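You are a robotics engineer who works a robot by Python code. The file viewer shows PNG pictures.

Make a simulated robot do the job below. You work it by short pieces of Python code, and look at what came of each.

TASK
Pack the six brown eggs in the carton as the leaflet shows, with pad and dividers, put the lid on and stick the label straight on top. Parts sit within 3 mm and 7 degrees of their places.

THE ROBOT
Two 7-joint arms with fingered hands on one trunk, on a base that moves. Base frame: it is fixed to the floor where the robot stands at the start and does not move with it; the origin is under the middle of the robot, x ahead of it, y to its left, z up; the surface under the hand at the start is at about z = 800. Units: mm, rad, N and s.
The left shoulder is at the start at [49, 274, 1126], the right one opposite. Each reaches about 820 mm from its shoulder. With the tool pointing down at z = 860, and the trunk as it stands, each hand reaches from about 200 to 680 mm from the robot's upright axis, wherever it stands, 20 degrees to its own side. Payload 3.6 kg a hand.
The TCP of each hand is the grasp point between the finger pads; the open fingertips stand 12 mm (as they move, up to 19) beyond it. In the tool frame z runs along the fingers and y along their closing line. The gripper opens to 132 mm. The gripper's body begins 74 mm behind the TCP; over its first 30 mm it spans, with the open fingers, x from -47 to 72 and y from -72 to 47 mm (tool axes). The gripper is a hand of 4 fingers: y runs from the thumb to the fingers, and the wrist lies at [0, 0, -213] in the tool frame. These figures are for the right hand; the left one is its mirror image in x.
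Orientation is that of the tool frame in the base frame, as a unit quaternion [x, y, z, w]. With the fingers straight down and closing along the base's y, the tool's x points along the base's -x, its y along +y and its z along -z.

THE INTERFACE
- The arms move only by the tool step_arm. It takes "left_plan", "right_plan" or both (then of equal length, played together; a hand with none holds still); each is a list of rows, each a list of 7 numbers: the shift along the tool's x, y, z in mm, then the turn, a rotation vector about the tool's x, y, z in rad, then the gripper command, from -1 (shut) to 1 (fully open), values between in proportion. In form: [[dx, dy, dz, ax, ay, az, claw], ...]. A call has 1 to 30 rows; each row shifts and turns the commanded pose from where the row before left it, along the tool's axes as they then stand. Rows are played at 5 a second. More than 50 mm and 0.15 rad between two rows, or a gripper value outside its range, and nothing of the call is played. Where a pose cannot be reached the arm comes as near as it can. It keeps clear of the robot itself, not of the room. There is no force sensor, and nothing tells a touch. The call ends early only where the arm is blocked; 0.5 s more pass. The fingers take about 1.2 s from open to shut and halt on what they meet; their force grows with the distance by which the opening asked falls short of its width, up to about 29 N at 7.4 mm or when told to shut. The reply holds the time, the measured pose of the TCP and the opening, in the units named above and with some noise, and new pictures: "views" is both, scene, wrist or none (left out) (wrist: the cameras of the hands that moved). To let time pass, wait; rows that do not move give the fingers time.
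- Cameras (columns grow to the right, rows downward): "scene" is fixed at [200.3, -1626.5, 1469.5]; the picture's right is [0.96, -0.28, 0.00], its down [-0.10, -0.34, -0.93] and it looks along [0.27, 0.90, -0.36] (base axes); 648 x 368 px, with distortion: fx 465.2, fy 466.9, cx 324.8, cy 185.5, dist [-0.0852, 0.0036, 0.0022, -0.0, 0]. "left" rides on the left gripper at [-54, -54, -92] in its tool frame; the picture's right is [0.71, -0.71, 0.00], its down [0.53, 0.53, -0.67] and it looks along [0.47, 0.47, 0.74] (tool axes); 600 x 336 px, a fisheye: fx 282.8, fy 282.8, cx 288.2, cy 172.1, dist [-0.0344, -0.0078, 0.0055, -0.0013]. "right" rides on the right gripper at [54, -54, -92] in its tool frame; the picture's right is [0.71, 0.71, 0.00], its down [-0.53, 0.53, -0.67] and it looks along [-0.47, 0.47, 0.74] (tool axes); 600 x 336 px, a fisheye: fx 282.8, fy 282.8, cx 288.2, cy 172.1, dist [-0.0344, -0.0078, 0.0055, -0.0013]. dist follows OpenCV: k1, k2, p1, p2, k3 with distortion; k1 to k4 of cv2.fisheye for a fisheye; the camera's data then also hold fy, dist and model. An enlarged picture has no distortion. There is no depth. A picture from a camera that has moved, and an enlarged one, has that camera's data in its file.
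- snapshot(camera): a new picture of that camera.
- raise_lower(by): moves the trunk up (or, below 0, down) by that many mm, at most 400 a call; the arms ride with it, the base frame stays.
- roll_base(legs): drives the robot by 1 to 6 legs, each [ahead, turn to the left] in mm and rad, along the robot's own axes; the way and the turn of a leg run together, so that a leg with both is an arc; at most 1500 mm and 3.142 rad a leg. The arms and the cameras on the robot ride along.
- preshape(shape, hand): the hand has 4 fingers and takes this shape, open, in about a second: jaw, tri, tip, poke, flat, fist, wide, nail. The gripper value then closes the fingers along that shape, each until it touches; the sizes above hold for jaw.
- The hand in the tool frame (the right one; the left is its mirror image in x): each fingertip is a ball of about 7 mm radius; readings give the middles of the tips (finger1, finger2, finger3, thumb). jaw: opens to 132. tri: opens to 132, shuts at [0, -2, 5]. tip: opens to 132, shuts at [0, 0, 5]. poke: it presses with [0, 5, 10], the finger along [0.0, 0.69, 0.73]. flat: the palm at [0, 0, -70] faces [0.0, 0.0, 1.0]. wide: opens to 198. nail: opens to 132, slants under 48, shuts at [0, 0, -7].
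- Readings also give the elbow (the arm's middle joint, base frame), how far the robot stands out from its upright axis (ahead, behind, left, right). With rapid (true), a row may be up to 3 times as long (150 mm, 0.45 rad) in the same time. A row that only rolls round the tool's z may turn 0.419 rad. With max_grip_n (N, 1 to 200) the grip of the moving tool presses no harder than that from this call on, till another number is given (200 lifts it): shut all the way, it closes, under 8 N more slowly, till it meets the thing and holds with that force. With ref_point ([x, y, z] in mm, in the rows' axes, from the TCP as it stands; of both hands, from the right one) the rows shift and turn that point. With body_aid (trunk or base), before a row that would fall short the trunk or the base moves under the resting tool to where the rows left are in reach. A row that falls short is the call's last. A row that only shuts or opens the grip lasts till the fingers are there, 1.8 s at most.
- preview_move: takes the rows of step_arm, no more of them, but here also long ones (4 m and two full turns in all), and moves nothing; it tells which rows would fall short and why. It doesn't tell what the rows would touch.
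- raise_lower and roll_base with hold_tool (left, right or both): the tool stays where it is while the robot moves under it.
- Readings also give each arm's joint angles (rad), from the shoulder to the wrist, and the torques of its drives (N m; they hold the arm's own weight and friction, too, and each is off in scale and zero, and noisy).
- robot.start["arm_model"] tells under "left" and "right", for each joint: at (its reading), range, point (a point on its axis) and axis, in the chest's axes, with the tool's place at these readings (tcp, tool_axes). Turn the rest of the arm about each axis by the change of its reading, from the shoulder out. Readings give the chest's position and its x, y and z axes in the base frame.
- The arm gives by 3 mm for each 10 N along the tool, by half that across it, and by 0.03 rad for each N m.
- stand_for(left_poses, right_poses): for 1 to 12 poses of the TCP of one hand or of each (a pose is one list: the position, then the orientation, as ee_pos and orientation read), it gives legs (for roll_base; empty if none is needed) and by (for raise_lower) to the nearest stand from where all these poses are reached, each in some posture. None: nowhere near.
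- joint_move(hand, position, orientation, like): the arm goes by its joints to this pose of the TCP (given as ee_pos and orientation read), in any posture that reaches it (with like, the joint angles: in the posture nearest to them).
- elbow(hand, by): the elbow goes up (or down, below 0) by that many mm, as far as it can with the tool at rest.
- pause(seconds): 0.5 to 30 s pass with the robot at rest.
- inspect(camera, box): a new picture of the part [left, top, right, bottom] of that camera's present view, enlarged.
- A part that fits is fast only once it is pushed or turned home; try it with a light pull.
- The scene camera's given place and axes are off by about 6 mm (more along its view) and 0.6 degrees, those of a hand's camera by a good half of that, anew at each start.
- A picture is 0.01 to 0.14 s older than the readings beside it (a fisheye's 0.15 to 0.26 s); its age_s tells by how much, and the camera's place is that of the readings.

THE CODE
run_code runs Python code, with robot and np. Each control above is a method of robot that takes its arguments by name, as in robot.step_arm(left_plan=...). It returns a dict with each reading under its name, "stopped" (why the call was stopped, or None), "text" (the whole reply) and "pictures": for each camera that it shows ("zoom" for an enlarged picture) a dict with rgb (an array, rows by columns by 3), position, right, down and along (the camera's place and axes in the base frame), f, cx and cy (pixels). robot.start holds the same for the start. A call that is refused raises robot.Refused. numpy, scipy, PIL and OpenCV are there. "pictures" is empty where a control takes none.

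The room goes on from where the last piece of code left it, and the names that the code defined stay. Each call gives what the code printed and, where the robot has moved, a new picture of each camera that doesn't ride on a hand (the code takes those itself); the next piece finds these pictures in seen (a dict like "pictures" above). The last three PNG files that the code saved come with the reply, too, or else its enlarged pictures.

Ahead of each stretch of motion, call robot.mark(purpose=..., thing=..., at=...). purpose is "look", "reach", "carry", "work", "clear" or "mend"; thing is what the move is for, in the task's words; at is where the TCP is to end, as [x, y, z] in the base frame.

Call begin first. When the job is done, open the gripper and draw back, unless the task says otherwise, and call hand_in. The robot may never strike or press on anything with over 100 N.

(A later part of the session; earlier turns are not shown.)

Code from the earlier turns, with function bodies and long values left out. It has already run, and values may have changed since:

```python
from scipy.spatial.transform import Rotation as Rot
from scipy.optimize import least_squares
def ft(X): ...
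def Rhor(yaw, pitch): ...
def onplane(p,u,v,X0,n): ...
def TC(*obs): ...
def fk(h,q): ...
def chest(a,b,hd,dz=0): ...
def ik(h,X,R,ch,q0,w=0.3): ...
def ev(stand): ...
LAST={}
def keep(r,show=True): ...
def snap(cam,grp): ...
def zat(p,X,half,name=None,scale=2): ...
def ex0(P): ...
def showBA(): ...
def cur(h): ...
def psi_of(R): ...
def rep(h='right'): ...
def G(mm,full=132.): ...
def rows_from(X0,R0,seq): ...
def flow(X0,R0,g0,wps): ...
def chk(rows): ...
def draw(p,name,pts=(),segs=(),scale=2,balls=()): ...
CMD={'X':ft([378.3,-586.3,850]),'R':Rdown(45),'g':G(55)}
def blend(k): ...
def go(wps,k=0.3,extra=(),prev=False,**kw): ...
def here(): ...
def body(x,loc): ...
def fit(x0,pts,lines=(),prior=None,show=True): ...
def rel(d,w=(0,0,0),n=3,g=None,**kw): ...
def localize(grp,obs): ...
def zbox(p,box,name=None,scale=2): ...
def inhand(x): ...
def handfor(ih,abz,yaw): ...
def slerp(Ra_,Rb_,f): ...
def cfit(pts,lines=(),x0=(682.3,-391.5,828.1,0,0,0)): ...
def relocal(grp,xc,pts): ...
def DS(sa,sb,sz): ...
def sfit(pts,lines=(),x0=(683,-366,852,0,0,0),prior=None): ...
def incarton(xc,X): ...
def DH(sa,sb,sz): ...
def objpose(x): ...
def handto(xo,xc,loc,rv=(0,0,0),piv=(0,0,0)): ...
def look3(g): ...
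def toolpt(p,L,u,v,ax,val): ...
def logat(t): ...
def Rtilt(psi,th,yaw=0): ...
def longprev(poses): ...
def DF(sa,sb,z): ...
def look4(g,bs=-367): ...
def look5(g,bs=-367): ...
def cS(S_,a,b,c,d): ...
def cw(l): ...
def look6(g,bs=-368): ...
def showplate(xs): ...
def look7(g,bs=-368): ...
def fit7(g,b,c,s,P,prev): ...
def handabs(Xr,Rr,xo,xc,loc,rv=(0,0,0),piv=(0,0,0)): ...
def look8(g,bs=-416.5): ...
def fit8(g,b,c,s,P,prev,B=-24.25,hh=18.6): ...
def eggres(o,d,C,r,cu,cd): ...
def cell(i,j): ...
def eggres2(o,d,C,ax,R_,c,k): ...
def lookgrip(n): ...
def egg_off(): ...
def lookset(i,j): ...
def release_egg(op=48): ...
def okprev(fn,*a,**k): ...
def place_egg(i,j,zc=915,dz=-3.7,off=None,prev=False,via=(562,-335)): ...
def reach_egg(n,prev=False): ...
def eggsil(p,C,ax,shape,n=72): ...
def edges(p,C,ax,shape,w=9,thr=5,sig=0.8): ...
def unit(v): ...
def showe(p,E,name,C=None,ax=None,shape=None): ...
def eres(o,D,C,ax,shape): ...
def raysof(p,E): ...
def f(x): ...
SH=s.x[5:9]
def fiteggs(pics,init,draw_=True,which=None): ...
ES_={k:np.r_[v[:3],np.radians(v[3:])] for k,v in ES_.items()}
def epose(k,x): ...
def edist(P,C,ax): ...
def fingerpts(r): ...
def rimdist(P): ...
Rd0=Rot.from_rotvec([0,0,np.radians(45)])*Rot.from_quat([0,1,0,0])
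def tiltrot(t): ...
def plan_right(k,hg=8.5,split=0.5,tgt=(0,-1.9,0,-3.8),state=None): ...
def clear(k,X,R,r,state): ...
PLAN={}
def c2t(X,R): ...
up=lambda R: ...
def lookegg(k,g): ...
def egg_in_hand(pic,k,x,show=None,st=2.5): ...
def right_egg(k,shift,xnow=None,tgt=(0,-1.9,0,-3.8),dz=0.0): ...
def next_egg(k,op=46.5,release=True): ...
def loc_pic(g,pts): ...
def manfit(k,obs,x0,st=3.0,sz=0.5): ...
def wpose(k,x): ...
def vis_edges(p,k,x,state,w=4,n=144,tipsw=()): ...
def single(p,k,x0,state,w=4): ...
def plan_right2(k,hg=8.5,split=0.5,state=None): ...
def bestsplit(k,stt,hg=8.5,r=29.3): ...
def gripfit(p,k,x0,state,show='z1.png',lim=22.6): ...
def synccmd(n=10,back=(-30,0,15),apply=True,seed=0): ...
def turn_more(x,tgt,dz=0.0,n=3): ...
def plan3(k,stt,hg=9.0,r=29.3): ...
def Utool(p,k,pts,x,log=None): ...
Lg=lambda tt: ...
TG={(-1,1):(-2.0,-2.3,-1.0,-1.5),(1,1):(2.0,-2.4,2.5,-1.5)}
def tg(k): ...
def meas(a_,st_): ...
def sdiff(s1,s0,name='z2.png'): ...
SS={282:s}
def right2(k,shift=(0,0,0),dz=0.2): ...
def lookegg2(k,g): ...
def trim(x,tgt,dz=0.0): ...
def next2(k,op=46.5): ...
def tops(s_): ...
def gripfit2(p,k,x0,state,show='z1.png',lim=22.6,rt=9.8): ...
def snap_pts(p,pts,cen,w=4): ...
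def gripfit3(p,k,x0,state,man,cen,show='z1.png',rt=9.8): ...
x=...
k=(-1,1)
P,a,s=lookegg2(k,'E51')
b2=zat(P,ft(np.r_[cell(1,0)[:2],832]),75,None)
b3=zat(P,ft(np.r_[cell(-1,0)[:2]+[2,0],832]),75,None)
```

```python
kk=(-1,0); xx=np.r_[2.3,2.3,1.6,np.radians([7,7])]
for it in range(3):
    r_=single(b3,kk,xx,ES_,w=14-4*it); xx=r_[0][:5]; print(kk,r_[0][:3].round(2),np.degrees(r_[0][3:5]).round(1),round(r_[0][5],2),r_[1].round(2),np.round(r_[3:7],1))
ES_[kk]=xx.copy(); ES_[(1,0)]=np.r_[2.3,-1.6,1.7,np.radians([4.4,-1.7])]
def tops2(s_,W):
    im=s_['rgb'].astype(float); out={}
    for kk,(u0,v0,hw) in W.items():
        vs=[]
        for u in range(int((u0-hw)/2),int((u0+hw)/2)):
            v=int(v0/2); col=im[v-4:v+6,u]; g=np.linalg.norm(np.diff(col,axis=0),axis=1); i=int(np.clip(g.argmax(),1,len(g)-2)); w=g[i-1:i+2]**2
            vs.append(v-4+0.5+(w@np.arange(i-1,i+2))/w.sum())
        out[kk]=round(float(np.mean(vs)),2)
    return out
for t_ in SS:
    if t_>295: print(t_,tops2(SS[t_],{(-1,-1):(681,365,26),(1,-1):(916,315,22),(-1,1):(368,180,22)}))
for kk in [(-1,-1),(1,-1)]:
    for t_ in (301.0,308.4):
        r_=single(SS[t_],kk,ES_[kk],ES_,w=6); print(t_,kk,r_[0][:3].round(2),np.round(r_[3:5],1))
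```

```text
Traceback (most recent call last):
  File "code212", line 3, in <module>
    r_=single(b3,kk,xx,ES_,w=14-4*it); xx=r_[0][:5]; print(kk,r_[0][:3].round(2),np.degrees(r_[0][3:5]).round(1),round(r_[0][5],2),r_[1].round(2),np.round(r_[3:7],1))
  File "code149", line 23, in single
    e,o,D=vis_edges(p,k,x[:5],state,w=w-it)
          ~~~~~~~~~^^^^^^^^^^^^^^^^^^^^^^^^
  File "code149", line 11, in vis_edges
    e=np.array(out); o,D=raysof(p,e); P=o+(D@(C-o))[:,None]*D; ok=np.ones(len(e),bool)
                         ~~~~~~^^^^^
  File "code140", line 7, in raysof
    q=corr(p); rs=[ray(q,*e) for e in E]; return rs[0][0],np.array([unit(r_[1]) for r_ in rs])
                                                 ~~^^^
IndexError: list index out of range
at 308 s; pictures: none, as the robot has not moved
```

```python
kk=(-1,0)
E0=np.array([(295,22),(200,50),(130,110),(90,190),(77,270),(92,360),(140,440),(220,493),(300,510),(400,487),(470,420),(505,330),(510,260),(495,180),(450,98),(380,42)],float)
o,D=raysof(b3,E0)
xx=least_squares(lambda x:np.r_[eres(o,D,*wpose(kk,x),SH)/.2,(x[2]-1.6)/.5],np.r_[2.3,0,1.6,0.1,0.05],loss='soft_l1',x_scale=[1,1,1,.05,.05]).x; print(xx[:3],np.degrees(xx[3:]))
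r_=single(b3,kk,xx,{kk:xx},w=5); xx=r_[0][:5]; print(kk,r_[0][:3].round(2),np.degrees(r_[0][3:5]).round(1),round(r_[0][5],2),r_[1].round(2),np.round(r_[3:7],1))
ES_[kk]=xx.copy(); ES_[(1,0)]=np.r_[2.3,-1.6,1.7,np.radians([4.4,-1.7])]
def tops2(s_,W):
    im=s_['rgb'].astype(float); out={}
    for kk,(u0,v0,hw) in W.items():
        vs=[]
        for u in range(int((u0-hw)/2),int((u0+hw)/2)):
            v=int(v0/2); col=im[v-4:v+6,u]; g=np.linalg.norm(np.diff(col,axis=0),axis=1); i=int(np.clip(g.argmax(),1,len(g)-2)); w=g[i-1:i+2]**2
            vs.append(v-4+0.5+(w@np.arange(i-1,i+2))/w.sum())
        out[kk]=round(float(np.mean(vs)),2)
    return out
for t_ in SS:
    if t_>295: print(t_,tops2(SS[t_],{(-1,-1):(681,365,26),(1,-1):(916,315,22),(-1,1):(368,180,22)}))
for kk in [(-1,-1),(1,-1)]:
    for t_ in (301.0,308.4):
        r_=single(SS[t_],kk,ES_[kk],ES_,w=6); print(t_,kk,r_[0][:3].round(2),np.round(r_[3:5],1))
```

```text
[ 2.34 -0.18  1.67] [3.89 2.58]
(-1, 0) [ 2.26 -0.23  1.51] [7.1 1. ] -0.03 [ 0.96 -0.28] [6.5 0.4 3.  0.4]
295.9 {(-1, -1): 182.33, (1, -1): 159.48, (-1, 1): 89.34}
297.1 {(-1, -1): 182.31, (1, -1): 155.53, (-1, 1): 89.31}
301.0 {(-1, -1): 182.34, (1, -1): 156.53, (-1, 1): 89.81}
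303.6 {(-1, -1): 182.0, (1, -1): 156.16, (-1, 1): 90.08}
304.5 {(-1, -1): 181.96, (1, -1): 156.17, (-1, 1): 90.0}
308.4 {(-1, -1): 181.91, (1, -1): 156.65, (-1, 1): 89.8}
301.0 (-1, -1) [2.18 1.93 1.16] [-0.1  0.3]
308.4 (-1, -1) [2.13 2.03 1.2 ] [-1.   0.4]
301.0 (1, -1) [-1.63  1.8   1.56] [-7.2  0.7]
308.4 (1, -1) [-2.22  2.09  1.28] [-6.8  0.6]
at 308 s; pictures: none, as the robot has not moved
```

```python
k=(-1,1); TG[k]=(-2.0,-1.9,-3.2,-4.2)
xt=right2(k,shift=(-1.0,0.1,0),dz=-0.6)
P,a,s=lookegg2(k,'E52')
```

```text
dev [-0.97 -0.3   0.14] [-1.3 -4.5  1.1]
right tcp [ 653.39 -346.31  848.4 ] psi 45.99 zaxis [  41.   34. -999.] gap 36.2 q [1.269, 0.819, -1.25, 1.299, -1.667, 1.379, 1.492] el [ 411.59 -520.85 1106.5 ] t 309.6
[24.41 24.5  24.01 24.8 ]
dev [-0.33 -0.78  0.5 ] [ 2.6 -0.8  1.3]
right tcp [ 655.47 -345.45  848.5 ] psi 45.99 zaxis [ -41.  -34. -999.] gap 36.6 q [1.316, 0.737, -1.283, 1.171, -1.648, 1.478, 1.454] el [ 425.08 -497.23 1109.3 ] t 311.2
[[24.4, 0.5, 5.1], [-0.4, 24.5, 5.1], [-24.0, 0.7, 4.5], [0.3, -24.8, 4.4]]
at 311 s; pictures: scene, z1.png, z2.png, z3.png
```

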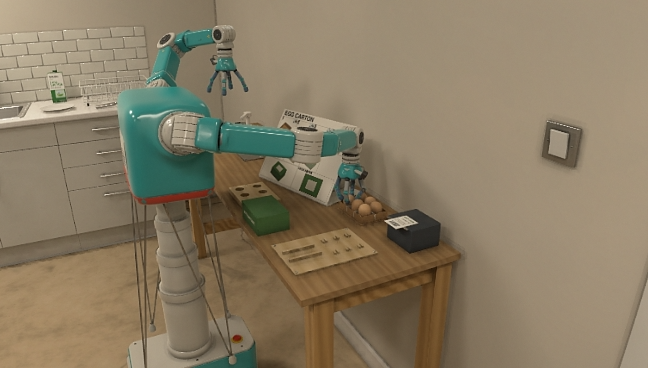

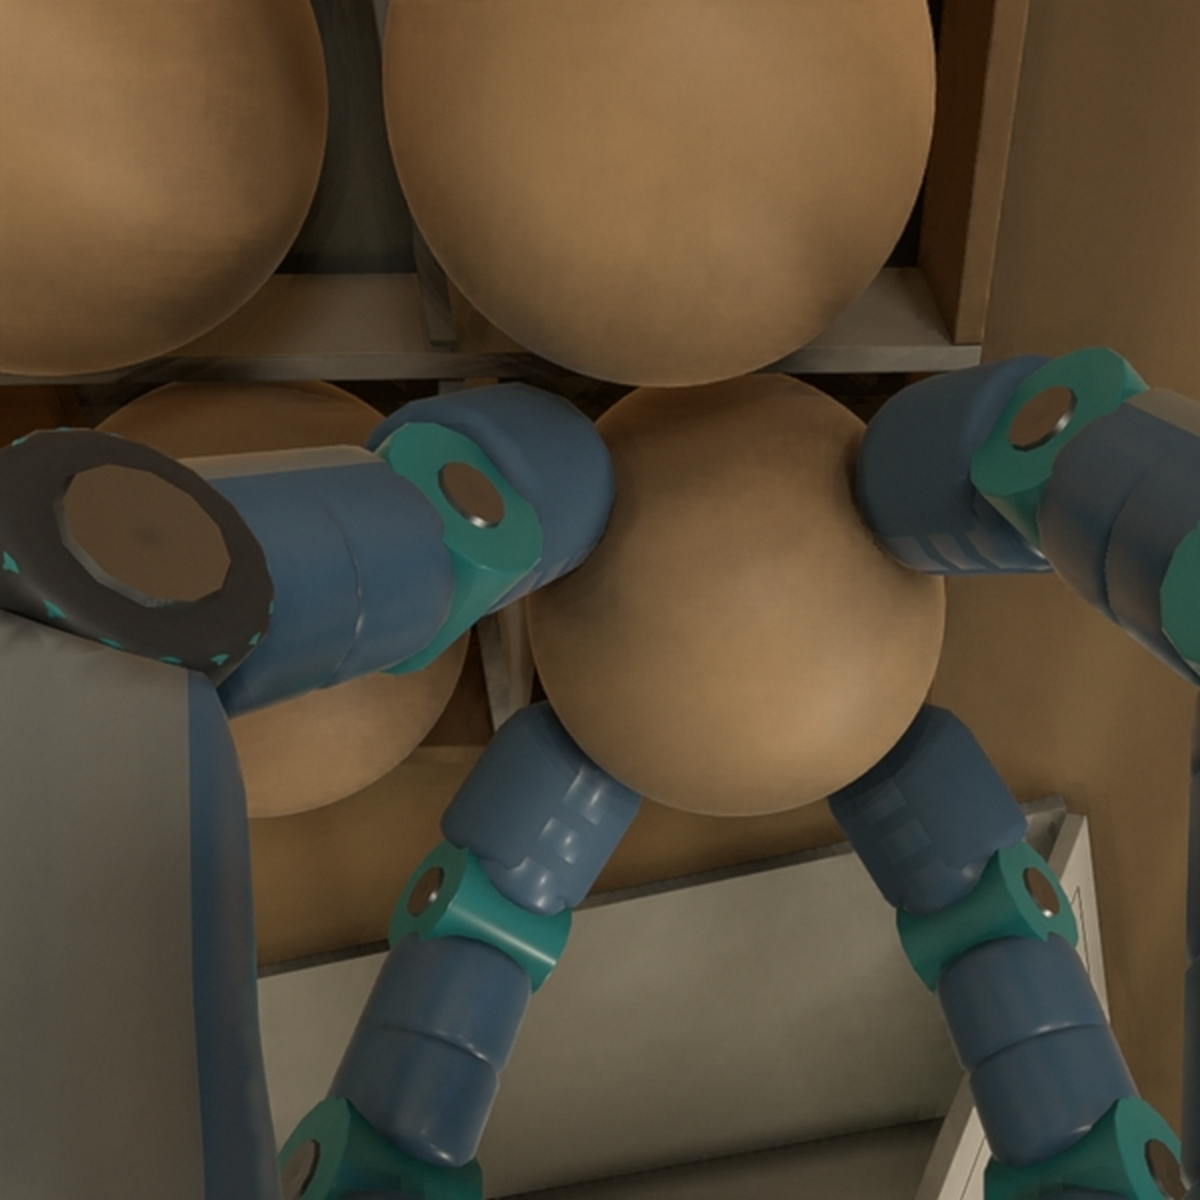

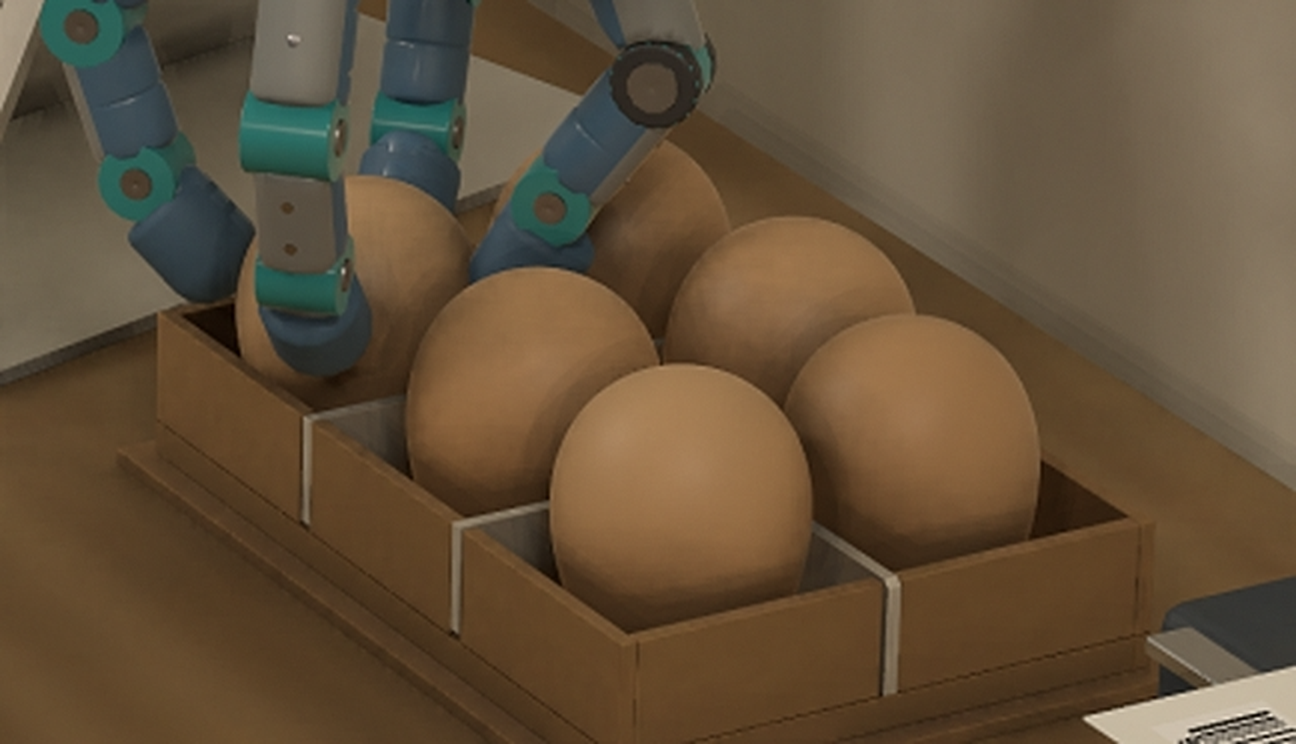

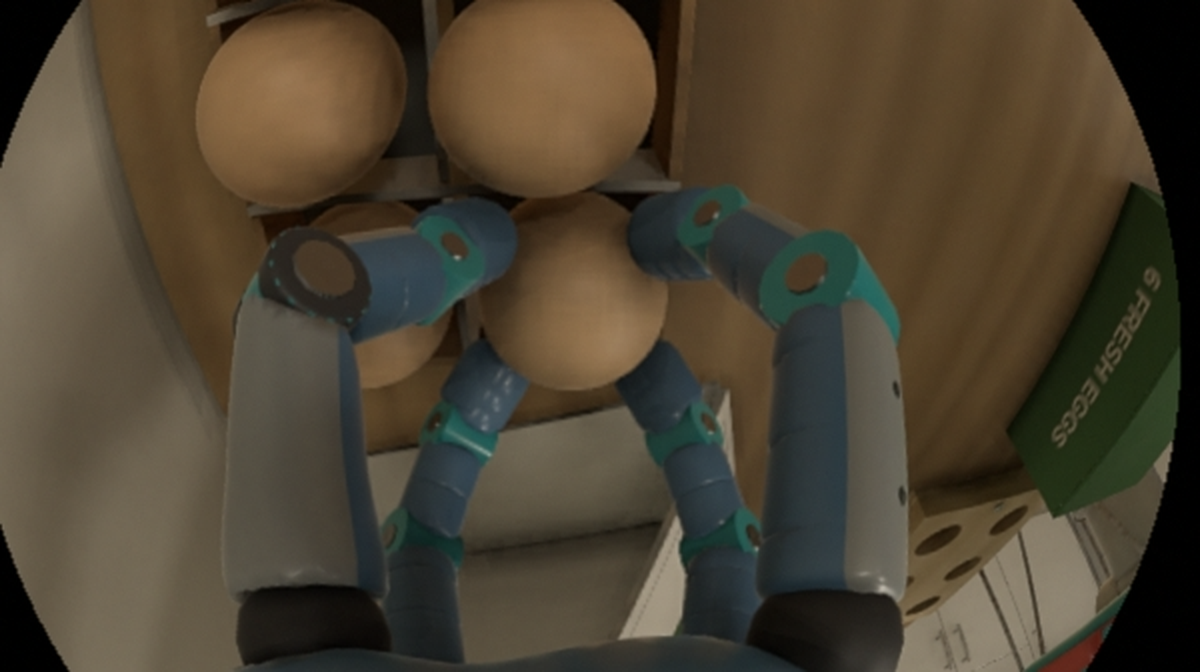

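```python
loc_pic('E52',[(P,208,21,(50.15,-24.05,0)),(a,446,364,(0,24.25,0)),(a,980,356,(-50.15,24.25,0)),(P,248,211,(50.15,24.25,0))])
x=gripfit3(a,k,xt,ES_,[(610,406),(622,397),(634,390),(790,380),(810,387),(830,398),(848,412)],(737,600))
x2=gripfit(a,k,x,ES_,lim=22.0,show=None)
```

```text
loc [ 0.29  0.85  0.12  0.47 -0.37 -0.32] [-0.8 -0.8  0.7  0.1 -0.8  0.3 -0.   0.2]
(-1, 1) off [-2.02 -2.47  2.86] tilt [-3.  -1.2] sd [0.3 0.5] n 86
(-1, 1) off [-1.77 -2.67  2.94] tilt [-5.  -0.1] sd [0.6 0.8] n 39
at 311 s; pictures: z1.png
```

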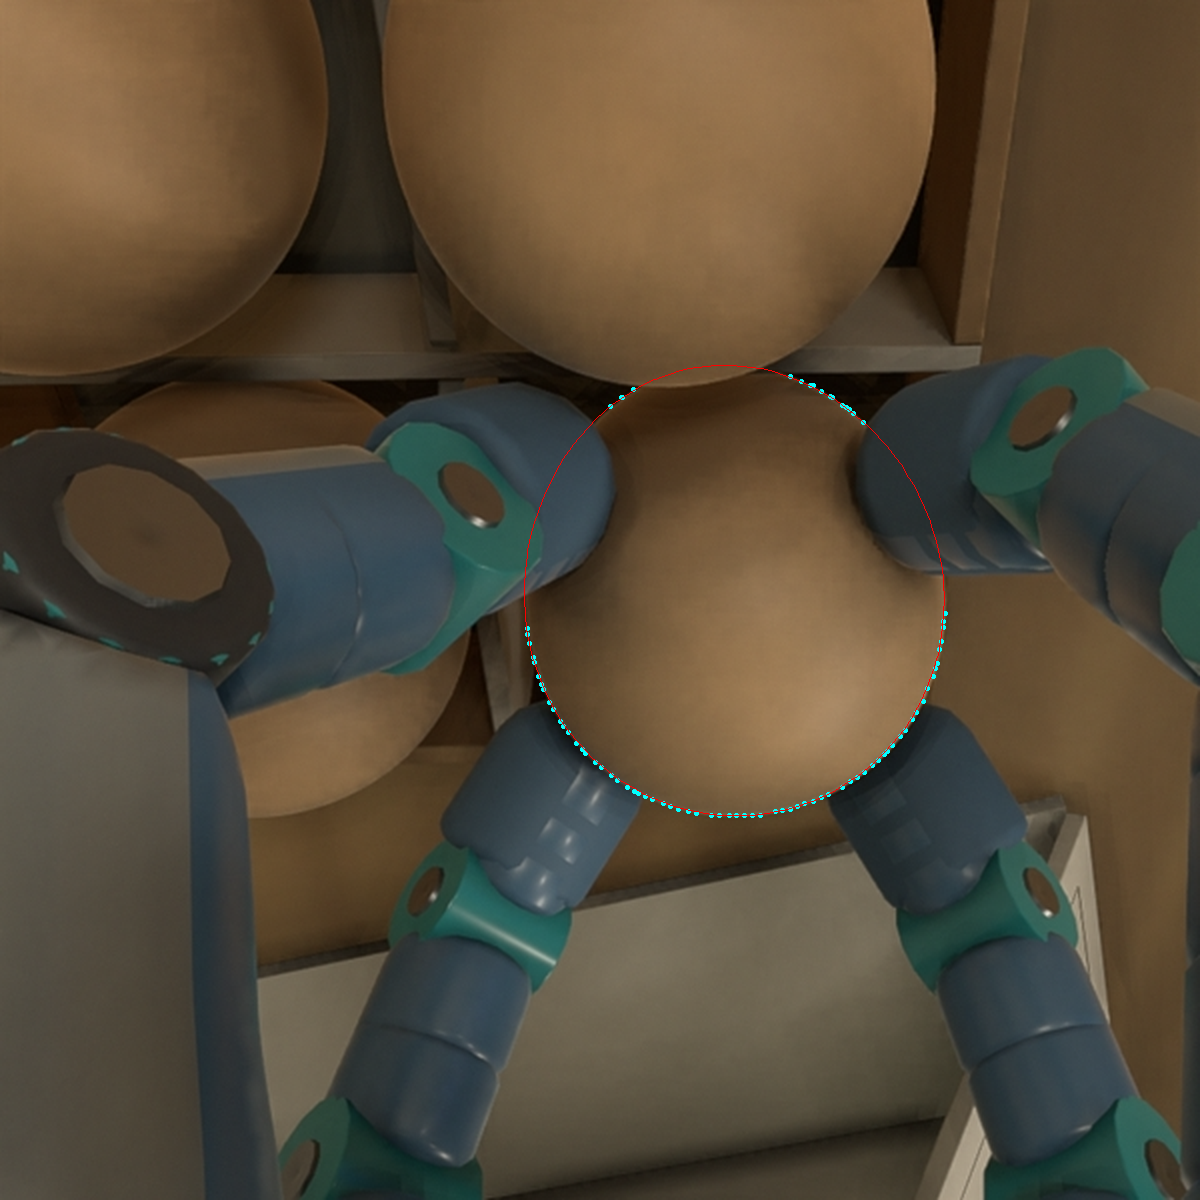

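```python
xt=trim(x,(-2.1,-2.35,-3.0,-3.9),dz=-0.9)
P,a,s=lookegg2(k,'E53')
ES_[k]=np.r_[-2.2,-2.2,1.8,np.radians([-3.2,-3.5])]
ES_[(-1,-1)]=np.r_[2.2,2.2,1.5,np.radians([4.3,10.6])]; ES_[(1,-1)]=np.r_[-2.1,2.2,1.5,np.radians([-2.3,10.6])]
for tgt in [(2.1,2.1,3,3),(2.1,-2.1,3,-3.3),(-2.1,2.1,-3,3)]:
    TG[(-1,-1)]=tgt; plan3((-1,-1),ES_)
for tgt in [(-2.1,2.1,-3,3),(-2.1,-2.1,-3,-3.3),(2.1,2.1,3,3)]:
    TG[(1,-1)]=tgt; plan3((1,-1),ES_)
```

```text
dev [-0.19 -1.26  1.4 ] [-0.7 -2.4  3. ]
right tcp [ 655.56 -346.69  848.5 ] psi 46.13 zaxis [ -41.   10. -999.] gap 36.5 q [1.297, 0.756, -1.26, 1.175, -1.621, 1.457, 1.428] el [ 423.12 -500.84 1107.6 ] t 312.0
(-1, -1) clear 1.2 (0, np.float64(0.0), np.float64(0.0)) [[39.8  5.   1.5  3.7 40.4  7.5  3.1  4.7]
 [ 8.4  7.7  7.7  7.7  5.3 10.4 11.3  5.8]]
(-1, -1) clear 0.6 (4.5, np.float64(1.0), np.float64(0.0)) [[38.6  7.3  1.5  1.2 41.1 15.   2.7  5.7]
 [ 8.6  8.2  7.3  7.2  2.5 12.6 13.3  3.3]]
(-1, -1) clear 1.0 (4.5, np.float64(0.0), np.float64(0.25)) [[38.7  6.9  1.3  1.4 44.2 12.3  1.9  7.4]
 [ 8.9  7.1  7.   8.3  3.4  7.1 12.6  9.4]]
(1, -1) clear -0.6 (-4.5, np.float64(1.0), np.float64(0.0)) [[ 1.6 -0.2  2.6 38.7  2.1  4.4  4.9 39. ]
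 [ 8.   7.9  7.5  7.9  5.5 11.  10.8  5.3]]
(1, -1) clear -0.6 (-4.5, np.float64(1.0), np.float64(0.0)) [[ 1.6 -0.2  2.6 38.7  5.7  2.3 10.5 40.9]
 [ 8.   7.9  7.5  7.9  3.3 13.3 12.7  2.5]]
(1, -1) clear -2.0 (-9, np.float64(0.6000000000000001), np.float64(0.0)) [[-1.4 -1.6  4.8 37.1  3.7  1.8  9.8 42.3]
 [ 6.4  6.8  9.1  8.8  6.8 11.8  9.5  4.3]]
at 312 s; pictures: scene, z1.png, z2.png, z3.png
```

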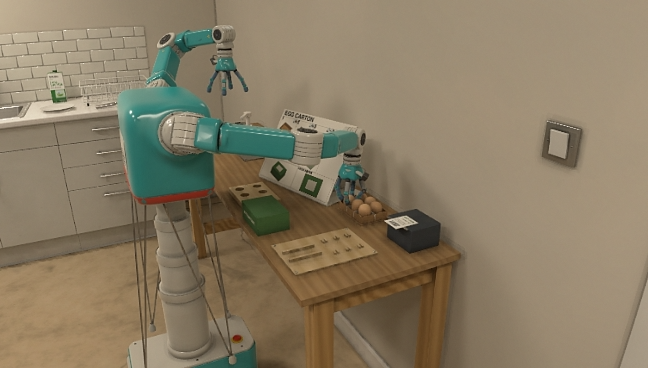

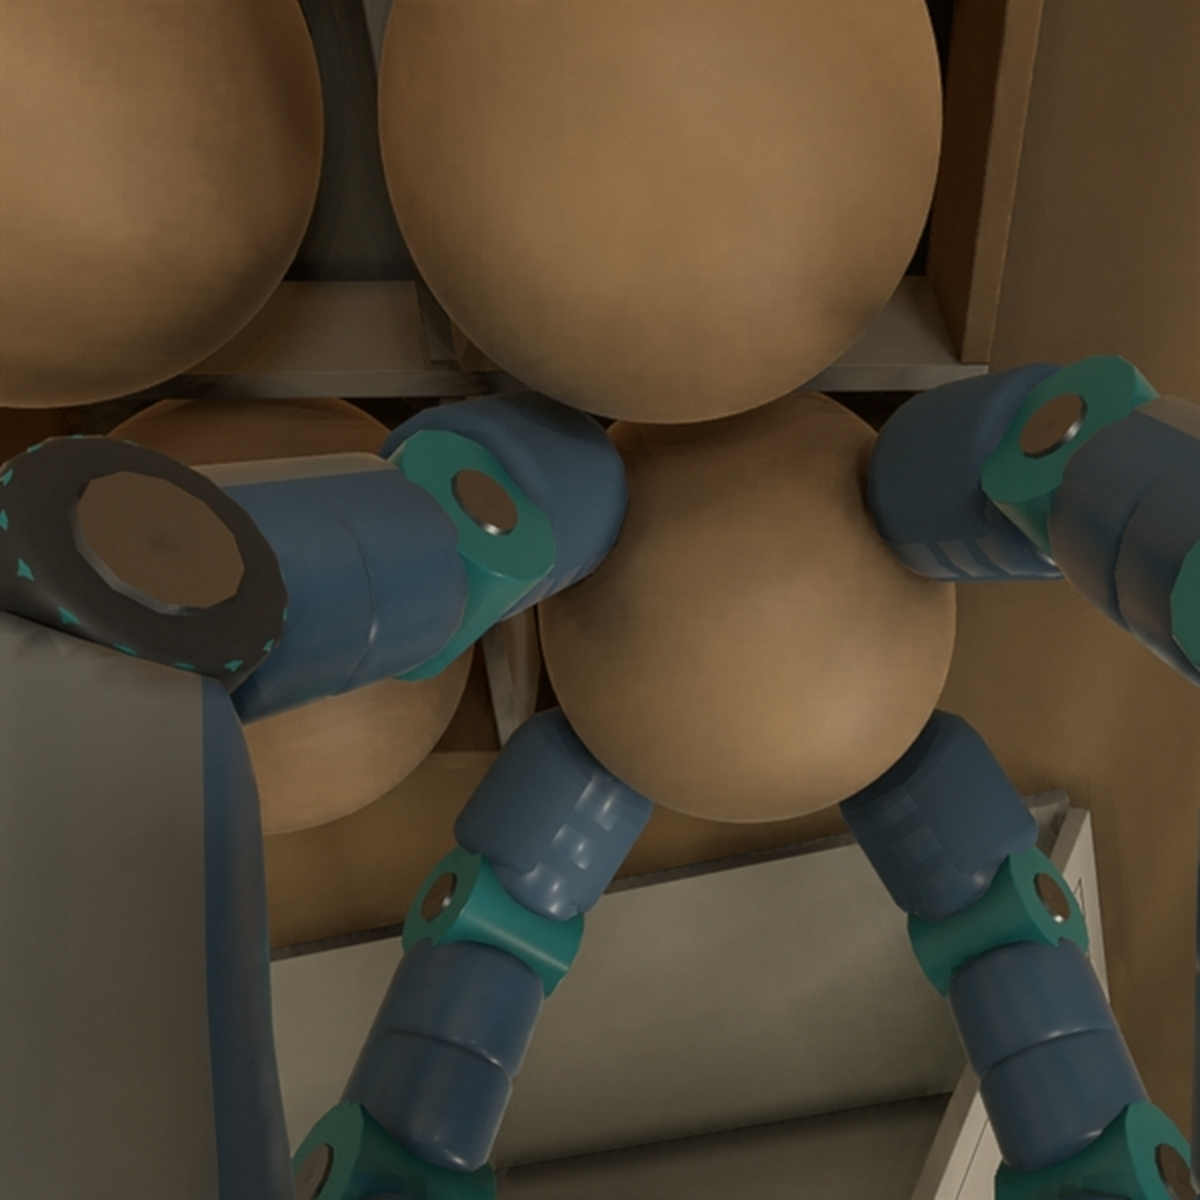

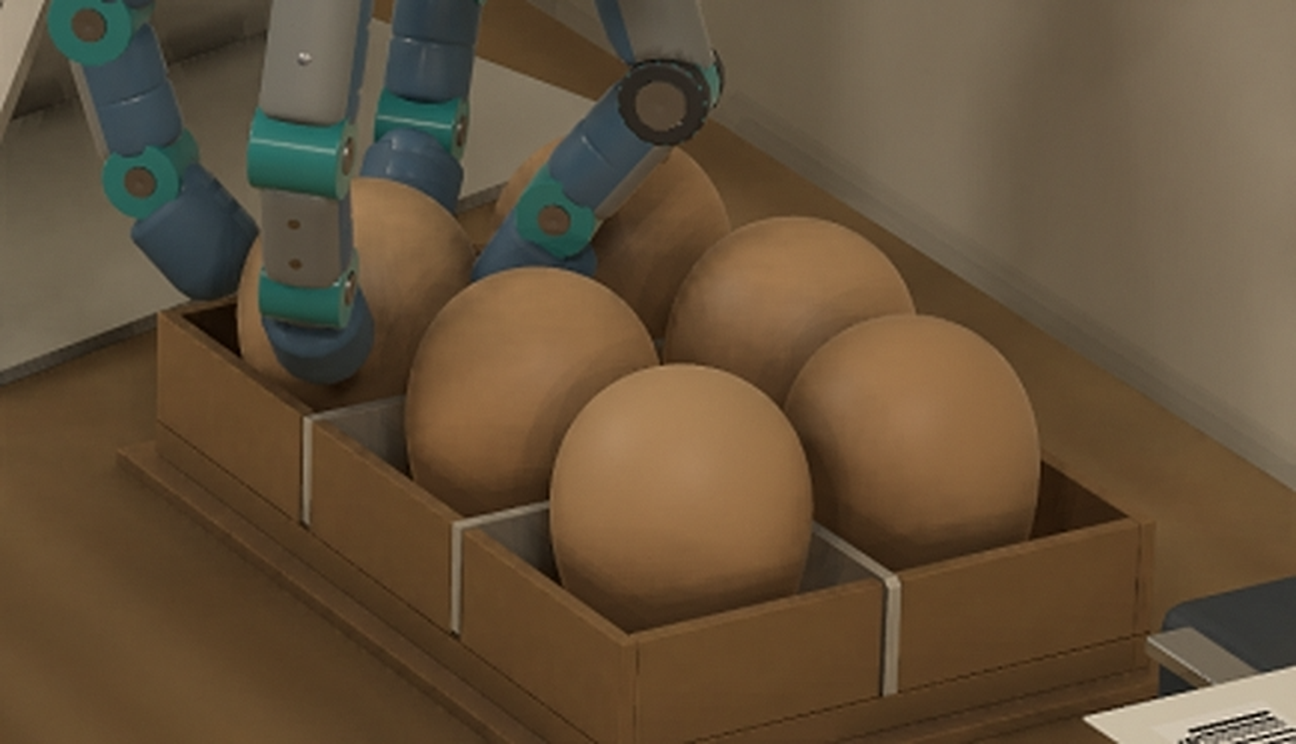

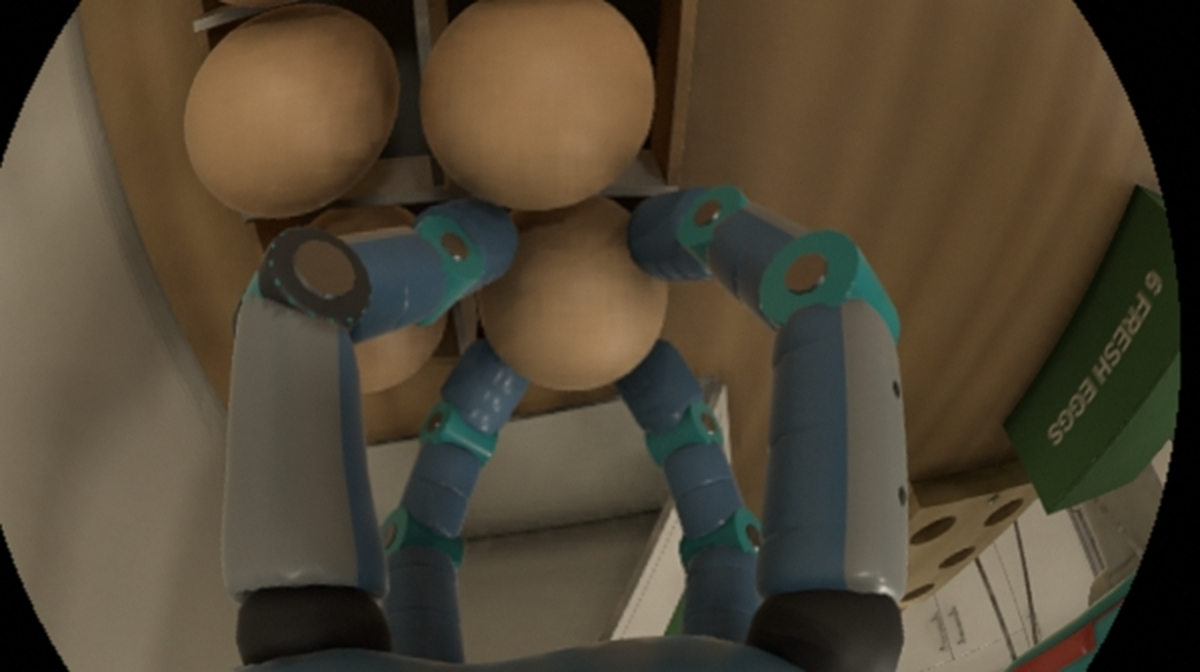

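```python
def plan4(k,stt,hg=10.0,r=27.6):
    best=None; x=stt[k]; C,e=epose(k,x); U=C+4.8*e; t_=tg(k); xt=np.array([t_[0],t_[1],1.85,*np.radians(t_[2:])]); dth=xt[3:]-x[3:]; dR=tiltrot(dth); C1,e1=epose(k,xt)
    for yw in (-9,-4.5,0,4.5,9):
      for ta in (-6,-3,0,3,6):
        for tb in (-6,-3,0,3,6,9):
            R0=tiltrot(np.radians([ta,tb]))*Rot.from_rotvec([0,0,np.radians(yw)])*Rd0; X0=U-(hg+5)*R0.apply([0,0,1]); R1=dR*R0; X1=C1+dR.apply(X0-C)
            if max(np.linalg.norm(cw(X-213*R.apply([0,0,1]))-[144,-354,1165]) for X,R in ((X0,R0),(X1,R1)))>596: continue
            c=np.array(clear(k,X0,R0,r,stt)+clear(k,X1,R1,r+0.7,stt)); m=min(c[:,0].min(),c[:,1].min()-2,3.5)-0.02*abs(yw)-0.03*abs(ta+np.degrees(dth[0])/2)-.03*abs(tb+np.degrees(dth[1])/2)
            if best is None or m>best[0]: best=(m,(yw,ta,tb),(X0,R0),(X1,R1),xt,c)
    print(k,t_,'clear %.1f'%best[0],best[1],best[5].T); PLAN[k]=best[2:5]
for tgt in [(2.1,2.1,3,3),(-2.1,2.1,-3,3)]:
    TG[(-1,-1)]=tgt; plan4((-1,-1),ES_)
    E2=dict(ES_); E2[(-1,-1)]=np.r_[tgt[:2],1.8,np.radians(tgt[2:])]
    for t2 in [(-2.1,2.1,-3,3),(2.1,2.1,3,3)]:
        TG[(1,-1)]=t2; plan4((1,-1),E2)
```

```text
(-1, -1) (2.1, 2.1, 3, 3) clear 3.4 (0, 0, 0) [[38.4  5.4  3.5  4.  39.7  8.   3.5  5.1]
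 [ 9.8  8.7  8.7  8.7  6.5 11.3 12.2  6.9]]
(1, -1) (-2.1, 2.1, -3, 3) clear 1.8 (-4.5, 3, -3) [[ 2.2  4.6  3.6 37.6  2.6  6.2  6.  38.4]
 [ 8.8 10.7  8.7  7.3  6.4 13.7 11.8  4.5]]
(1, -1) (2.1, 2.1, 3, 3) clear 1.0 (0, -6, -6) [[ 2.6  1.4  2.6 37.6  7.3  7.2  7.9 41. ]
 [ 4.5  8.6 12.7  9.5  4.5 13.6 13.8  4.4]]
(-1, -1) (-2.1, 2.1, -3, 3) clear 1.9 (0, -3, 6) [[38.7  4.4  2.2  4.7 43.2  9.4  3.7 11.1]
 [10.5  5.6  7.6 11.7  4.8  6.  13.1 12.5]]
(1, -1) (-2.1, 2.1, -3, 3) clear 2.7 (-4.5, 0, -3) [[ 5.4  3.   3.7 38.5  5.6  7.   6.3 40.5]
 [ 7.8  9.8  9.8  8.2  5.3 12.7 13.   5.4]]
(1, -1) (2.1, 2.1, 3, 3) clear 1.0 (-9, -6, -6) [[ 1.6  2.1  6.6 39.8  6.8  4.1 11.8 42.8]
 [ 4.6  9.2 13.   8.2  4.9 14.1 13.   3.7]]
at 312 s; pictures: none, as the robot has not moved
```

```python
k=(-1,-1); TG[k]=(2.0,1.9,3.2,3.0); plan4(k,ES_)
def next3(k,op=42.5,rop=45):
    robot.mark(purpose='clear',thing='egg',at=list(map(float,CMD['X'])))
    go([],k=0,extra=[G(rop)]); t=np.array(LAST['right_fingertips']); rad=np.hypot(t[:,0],t[:,1]); print('radii',rad)
    if rad.min()<26.3: return False
    A,B,xt=PLAN[k]; XA,RA_=c2t(*A); H=here(); R_=CMD['R']
    robot.mark(purpose='mend',thing='egg',at=list(map(float,ft(XA))))
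    P1=H+24*up(R_); P3=XA+24*up(RA_); P2=(P1+P3)/2; P2[2]=880; n=3 if np.linalg.norm(P3-P1)>70 else 2
    go([(P1,R_,G(rop),3),(P2,slerp(R_,RA_,0.5),G(op),n),(P3,RA_,G(op),n),(XA,RA_,G(op),4)],k=0.3,extra=[G(op)]*2); print(LAST['right_fingertips']); return True
print(next3(k,op=43)); P,a,s=lookegg2(k,'E54')
```

```text
(-1, -1) (2.0, 1.9, 3.2, 3.0) clear 3.4 (0, -3, 3) [[38.8  4.9  3.7  4.7 40.1  7.3  4.1  6. ]
 [ 9.6  6.6  8.7 10.8  6.7  9.3 12.1  8.9]]
dev [-0.38 -1.23  0.9 ] [-2.   1.4  2.1]
right tcp [ 655.36 -346.65  848.  ] psi 46.07 zaxis [ -45.    8. -999.] gap 43.0 q [1.297, 0.756, -1.26, 1.175, -1.621, 1.457, 1.428] el [ 420.97 -499.25 1103.9 ] t 313.2
radii [29.3 29.3 28.7 29.4]
dev [-0.33 -1.15 -1.17] [ 2.3 -2.7  2.8]
right tcp [ 661.3  -437.24  848.1 ] psi 46.05 zaxis [  56.  -49. -997.] gap 43.3 q [1.243, 0.939, -1.26, 1.26, -1.691, 1.381, 1.346] el [ 394.95 -550.32 1111.3 ] t 316.3
[[29.3, -0.5, 5.4], [0.3, 29.3, 5.9], [-28.7, 0.2, 5.8], [-0.2, -29.4, 4.8]]
True
at 316 s; pictures: scene, z1.png, z2.png, z3.png
```

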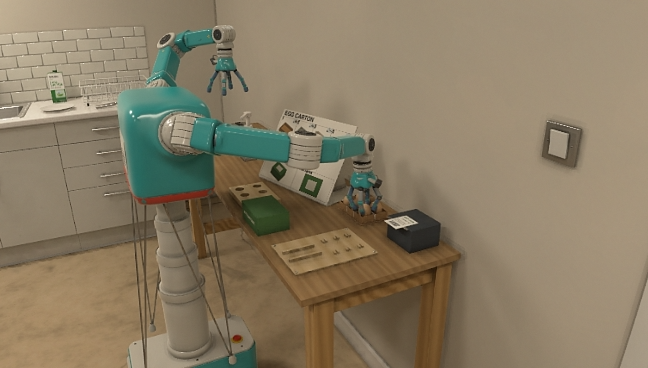

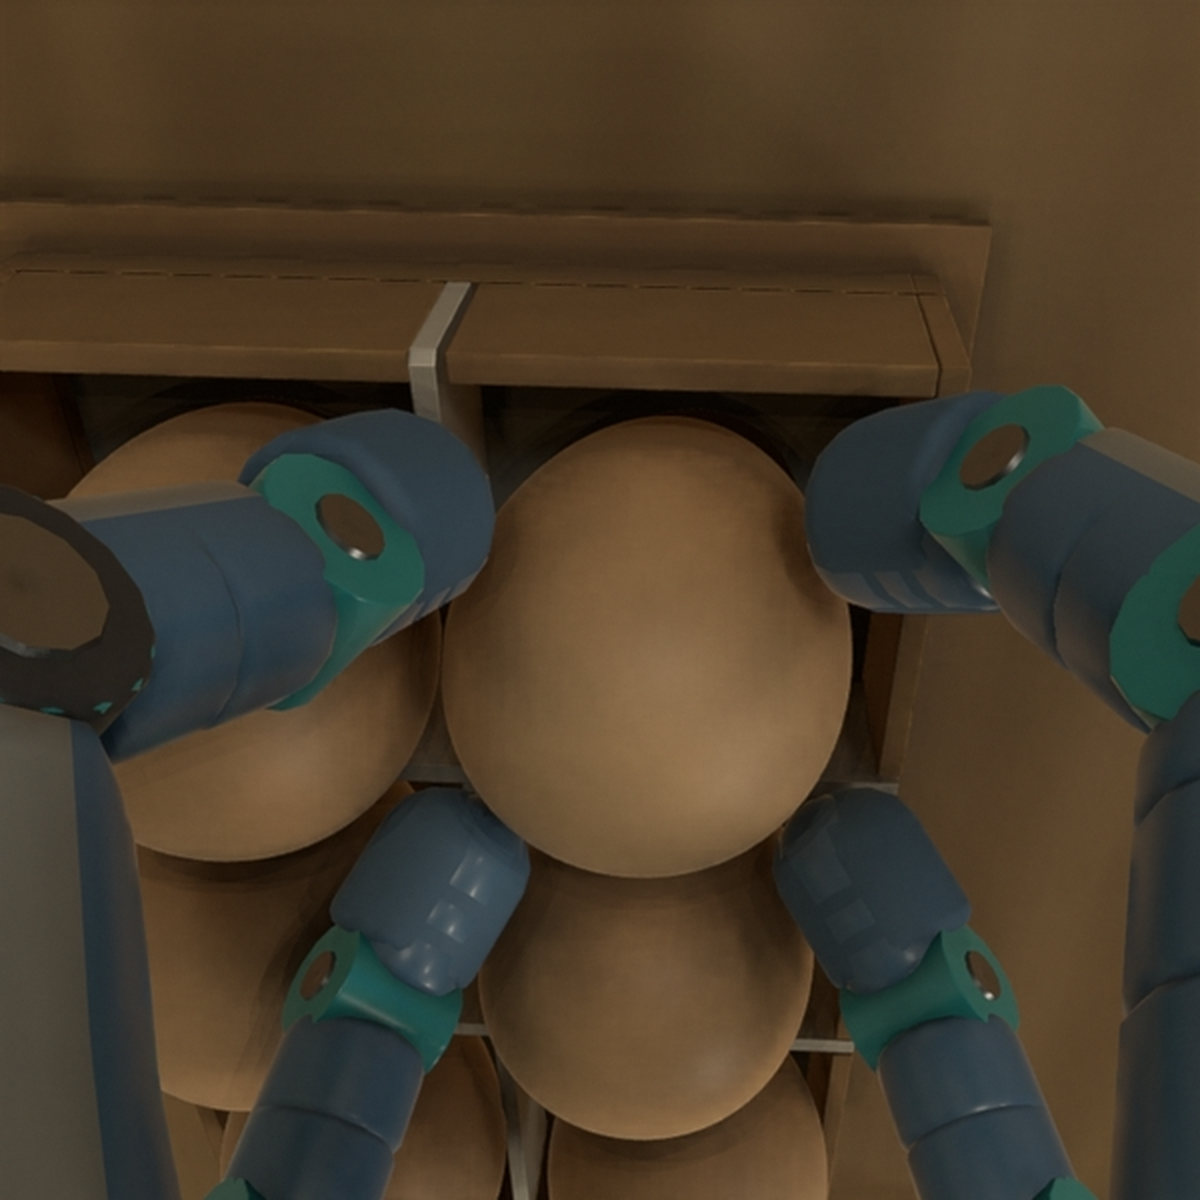

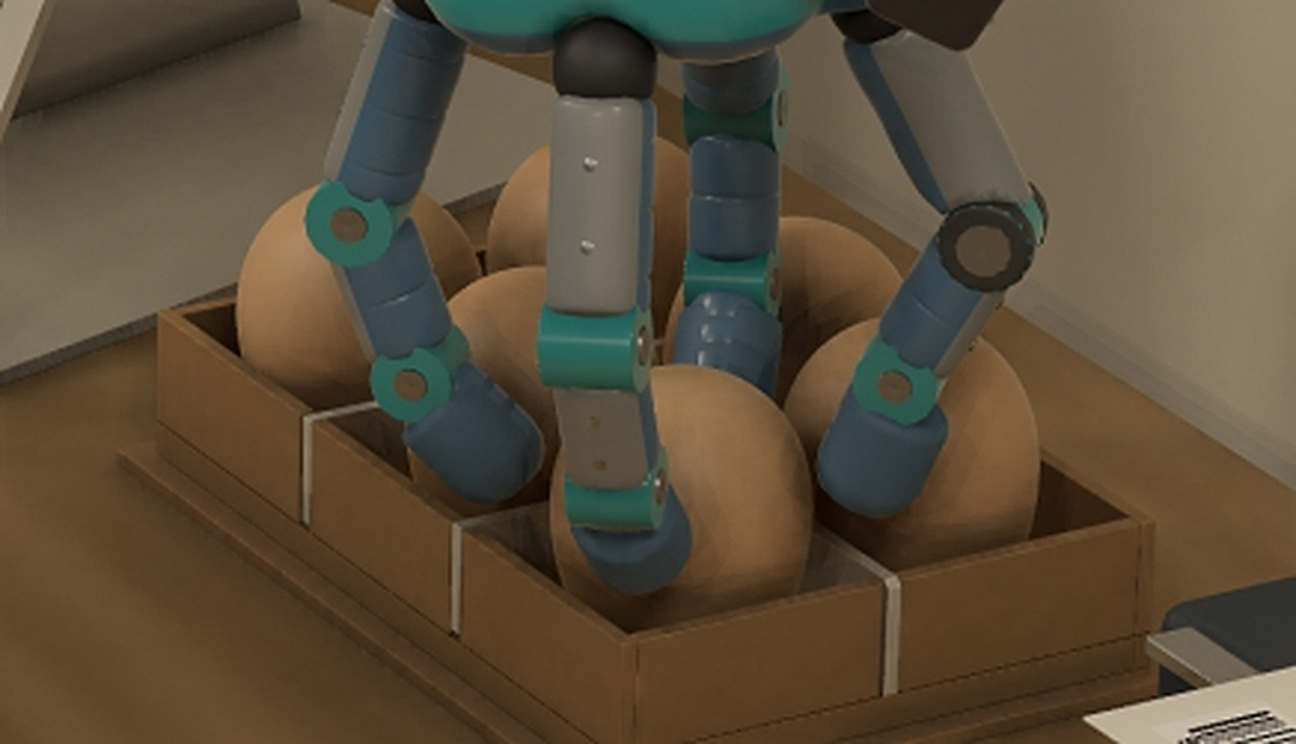

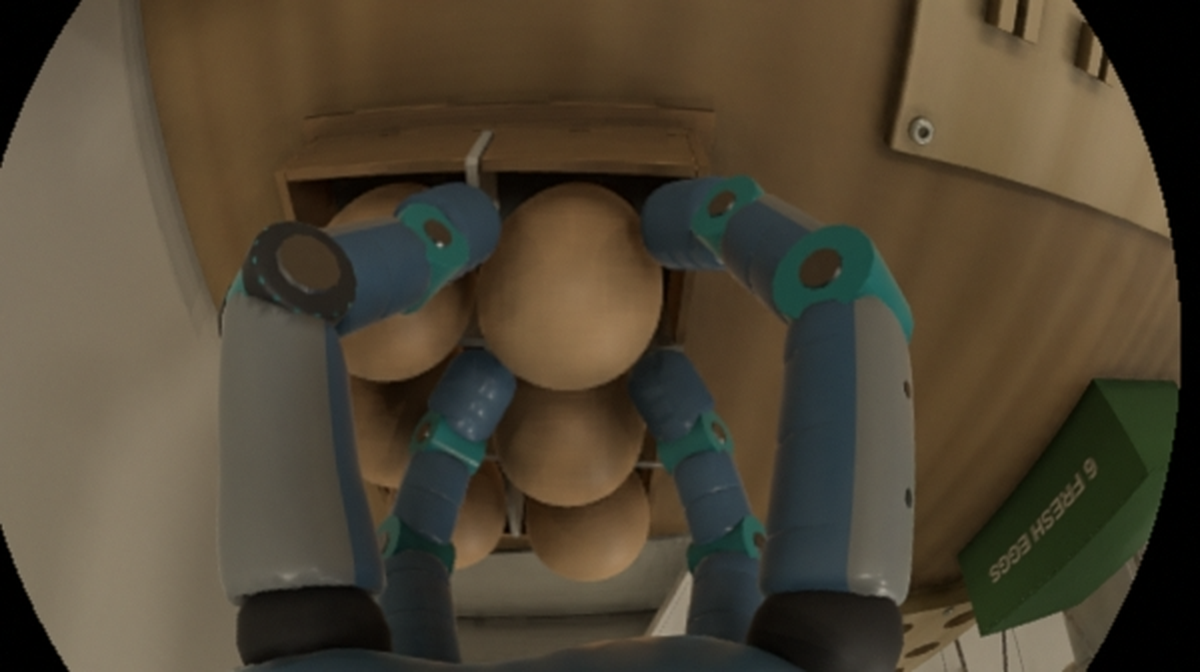

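```python
loc_pic('E54',[(a,427,352,(0,-74.35,0)),(a,966,363,(-50.15,-74.35,0)),(a,853,1047,(-50.15,24.25,0)),(P,277,172,(50.15,-74.35,0))])
x=gripfit(a,k,ES_[k],ES_,lim=22.8)
x2=gripfit2(a,k,x,{k:x},show=None,rt=10.5)
```

```text
loc [-0.2  -0.45  0.24 -0.83  0.02  0.01] [-1.2 -0.4  2.   1.5  0.4 -1.4 -0.9 -0.2]
(-1, -1) off [2.77 2.73 1.28] tilt [ 5.2 10.5] sd [0.3 0.4] n 55
(-1, -1) off [2.76 2.7  1.32] tilt [ 5.2 10.4] sd [0.2 0.3] n 221
at 316 s; pictures: z1.png
```

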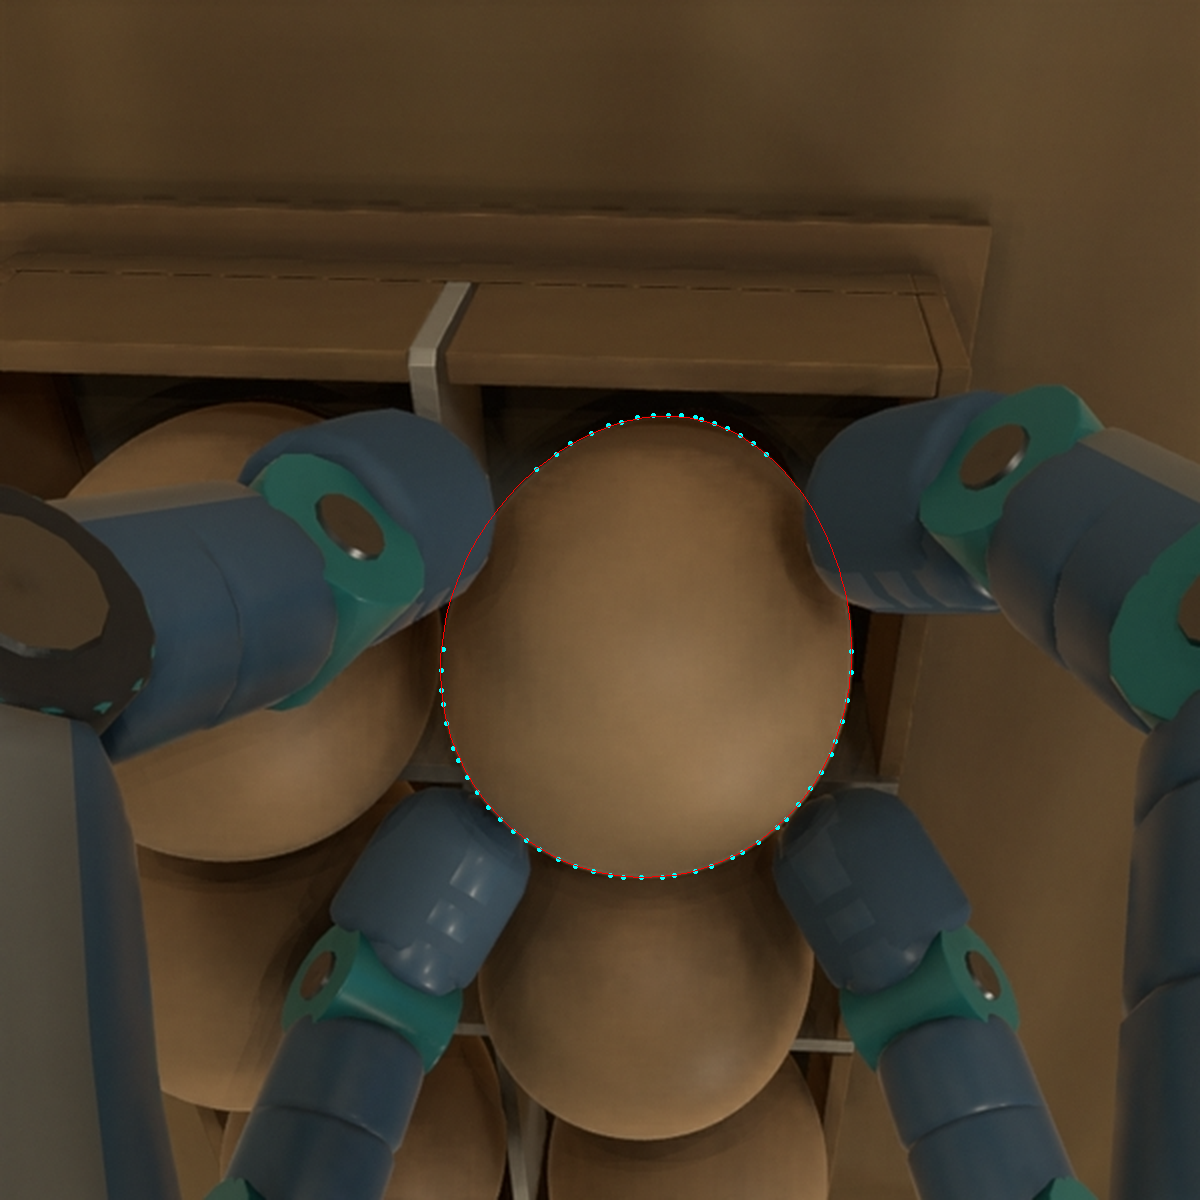

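```python
ES_[k]=x.copy(); TG[k]=(2.7,2.9,3.0,2.8)
xt=right2(k,shift=(0.4,0.4,0),dz=-0.6)
P,a,s=lookegg2(k,'E55')
```

```text
dev [-0.33 -0.04  0.48] [ 1.6 -1.9  2. ]
right tcp [ 661.6  -436.08  849.4 ] psi 46.05 zaxis [  56.  -49. -997.] gap 33.9 q [1.244, 0.937, -1.26, 1.258, -1.691, 1.381, 1.344] el [ 391.85 -553.53 1113.6 ] t 317.6
[24.  24.6 23.3 23.6]
dev [-0.92  1.07  0.85] [1.2 0.4 3. ]
right tcp [ 660.28 -437.27  849.5 ] psi 45.83 zaxis [  90.   86. -992.] gap 33.8 q [1.183, 0.997, -1.194, 1.283, -1.613, 1.299, 1.281] el [ 379.37 -572.56 1107.5 ] t 319.1
[[24.0, 0.1, 5.4], [0.1, 24.6, 4.8], [-23.3, 0.1, 5.4], [-0.4, -23.6, 5.4]]
at 320 s; pictures: scene, z1.png, z2.png, z3.png
```

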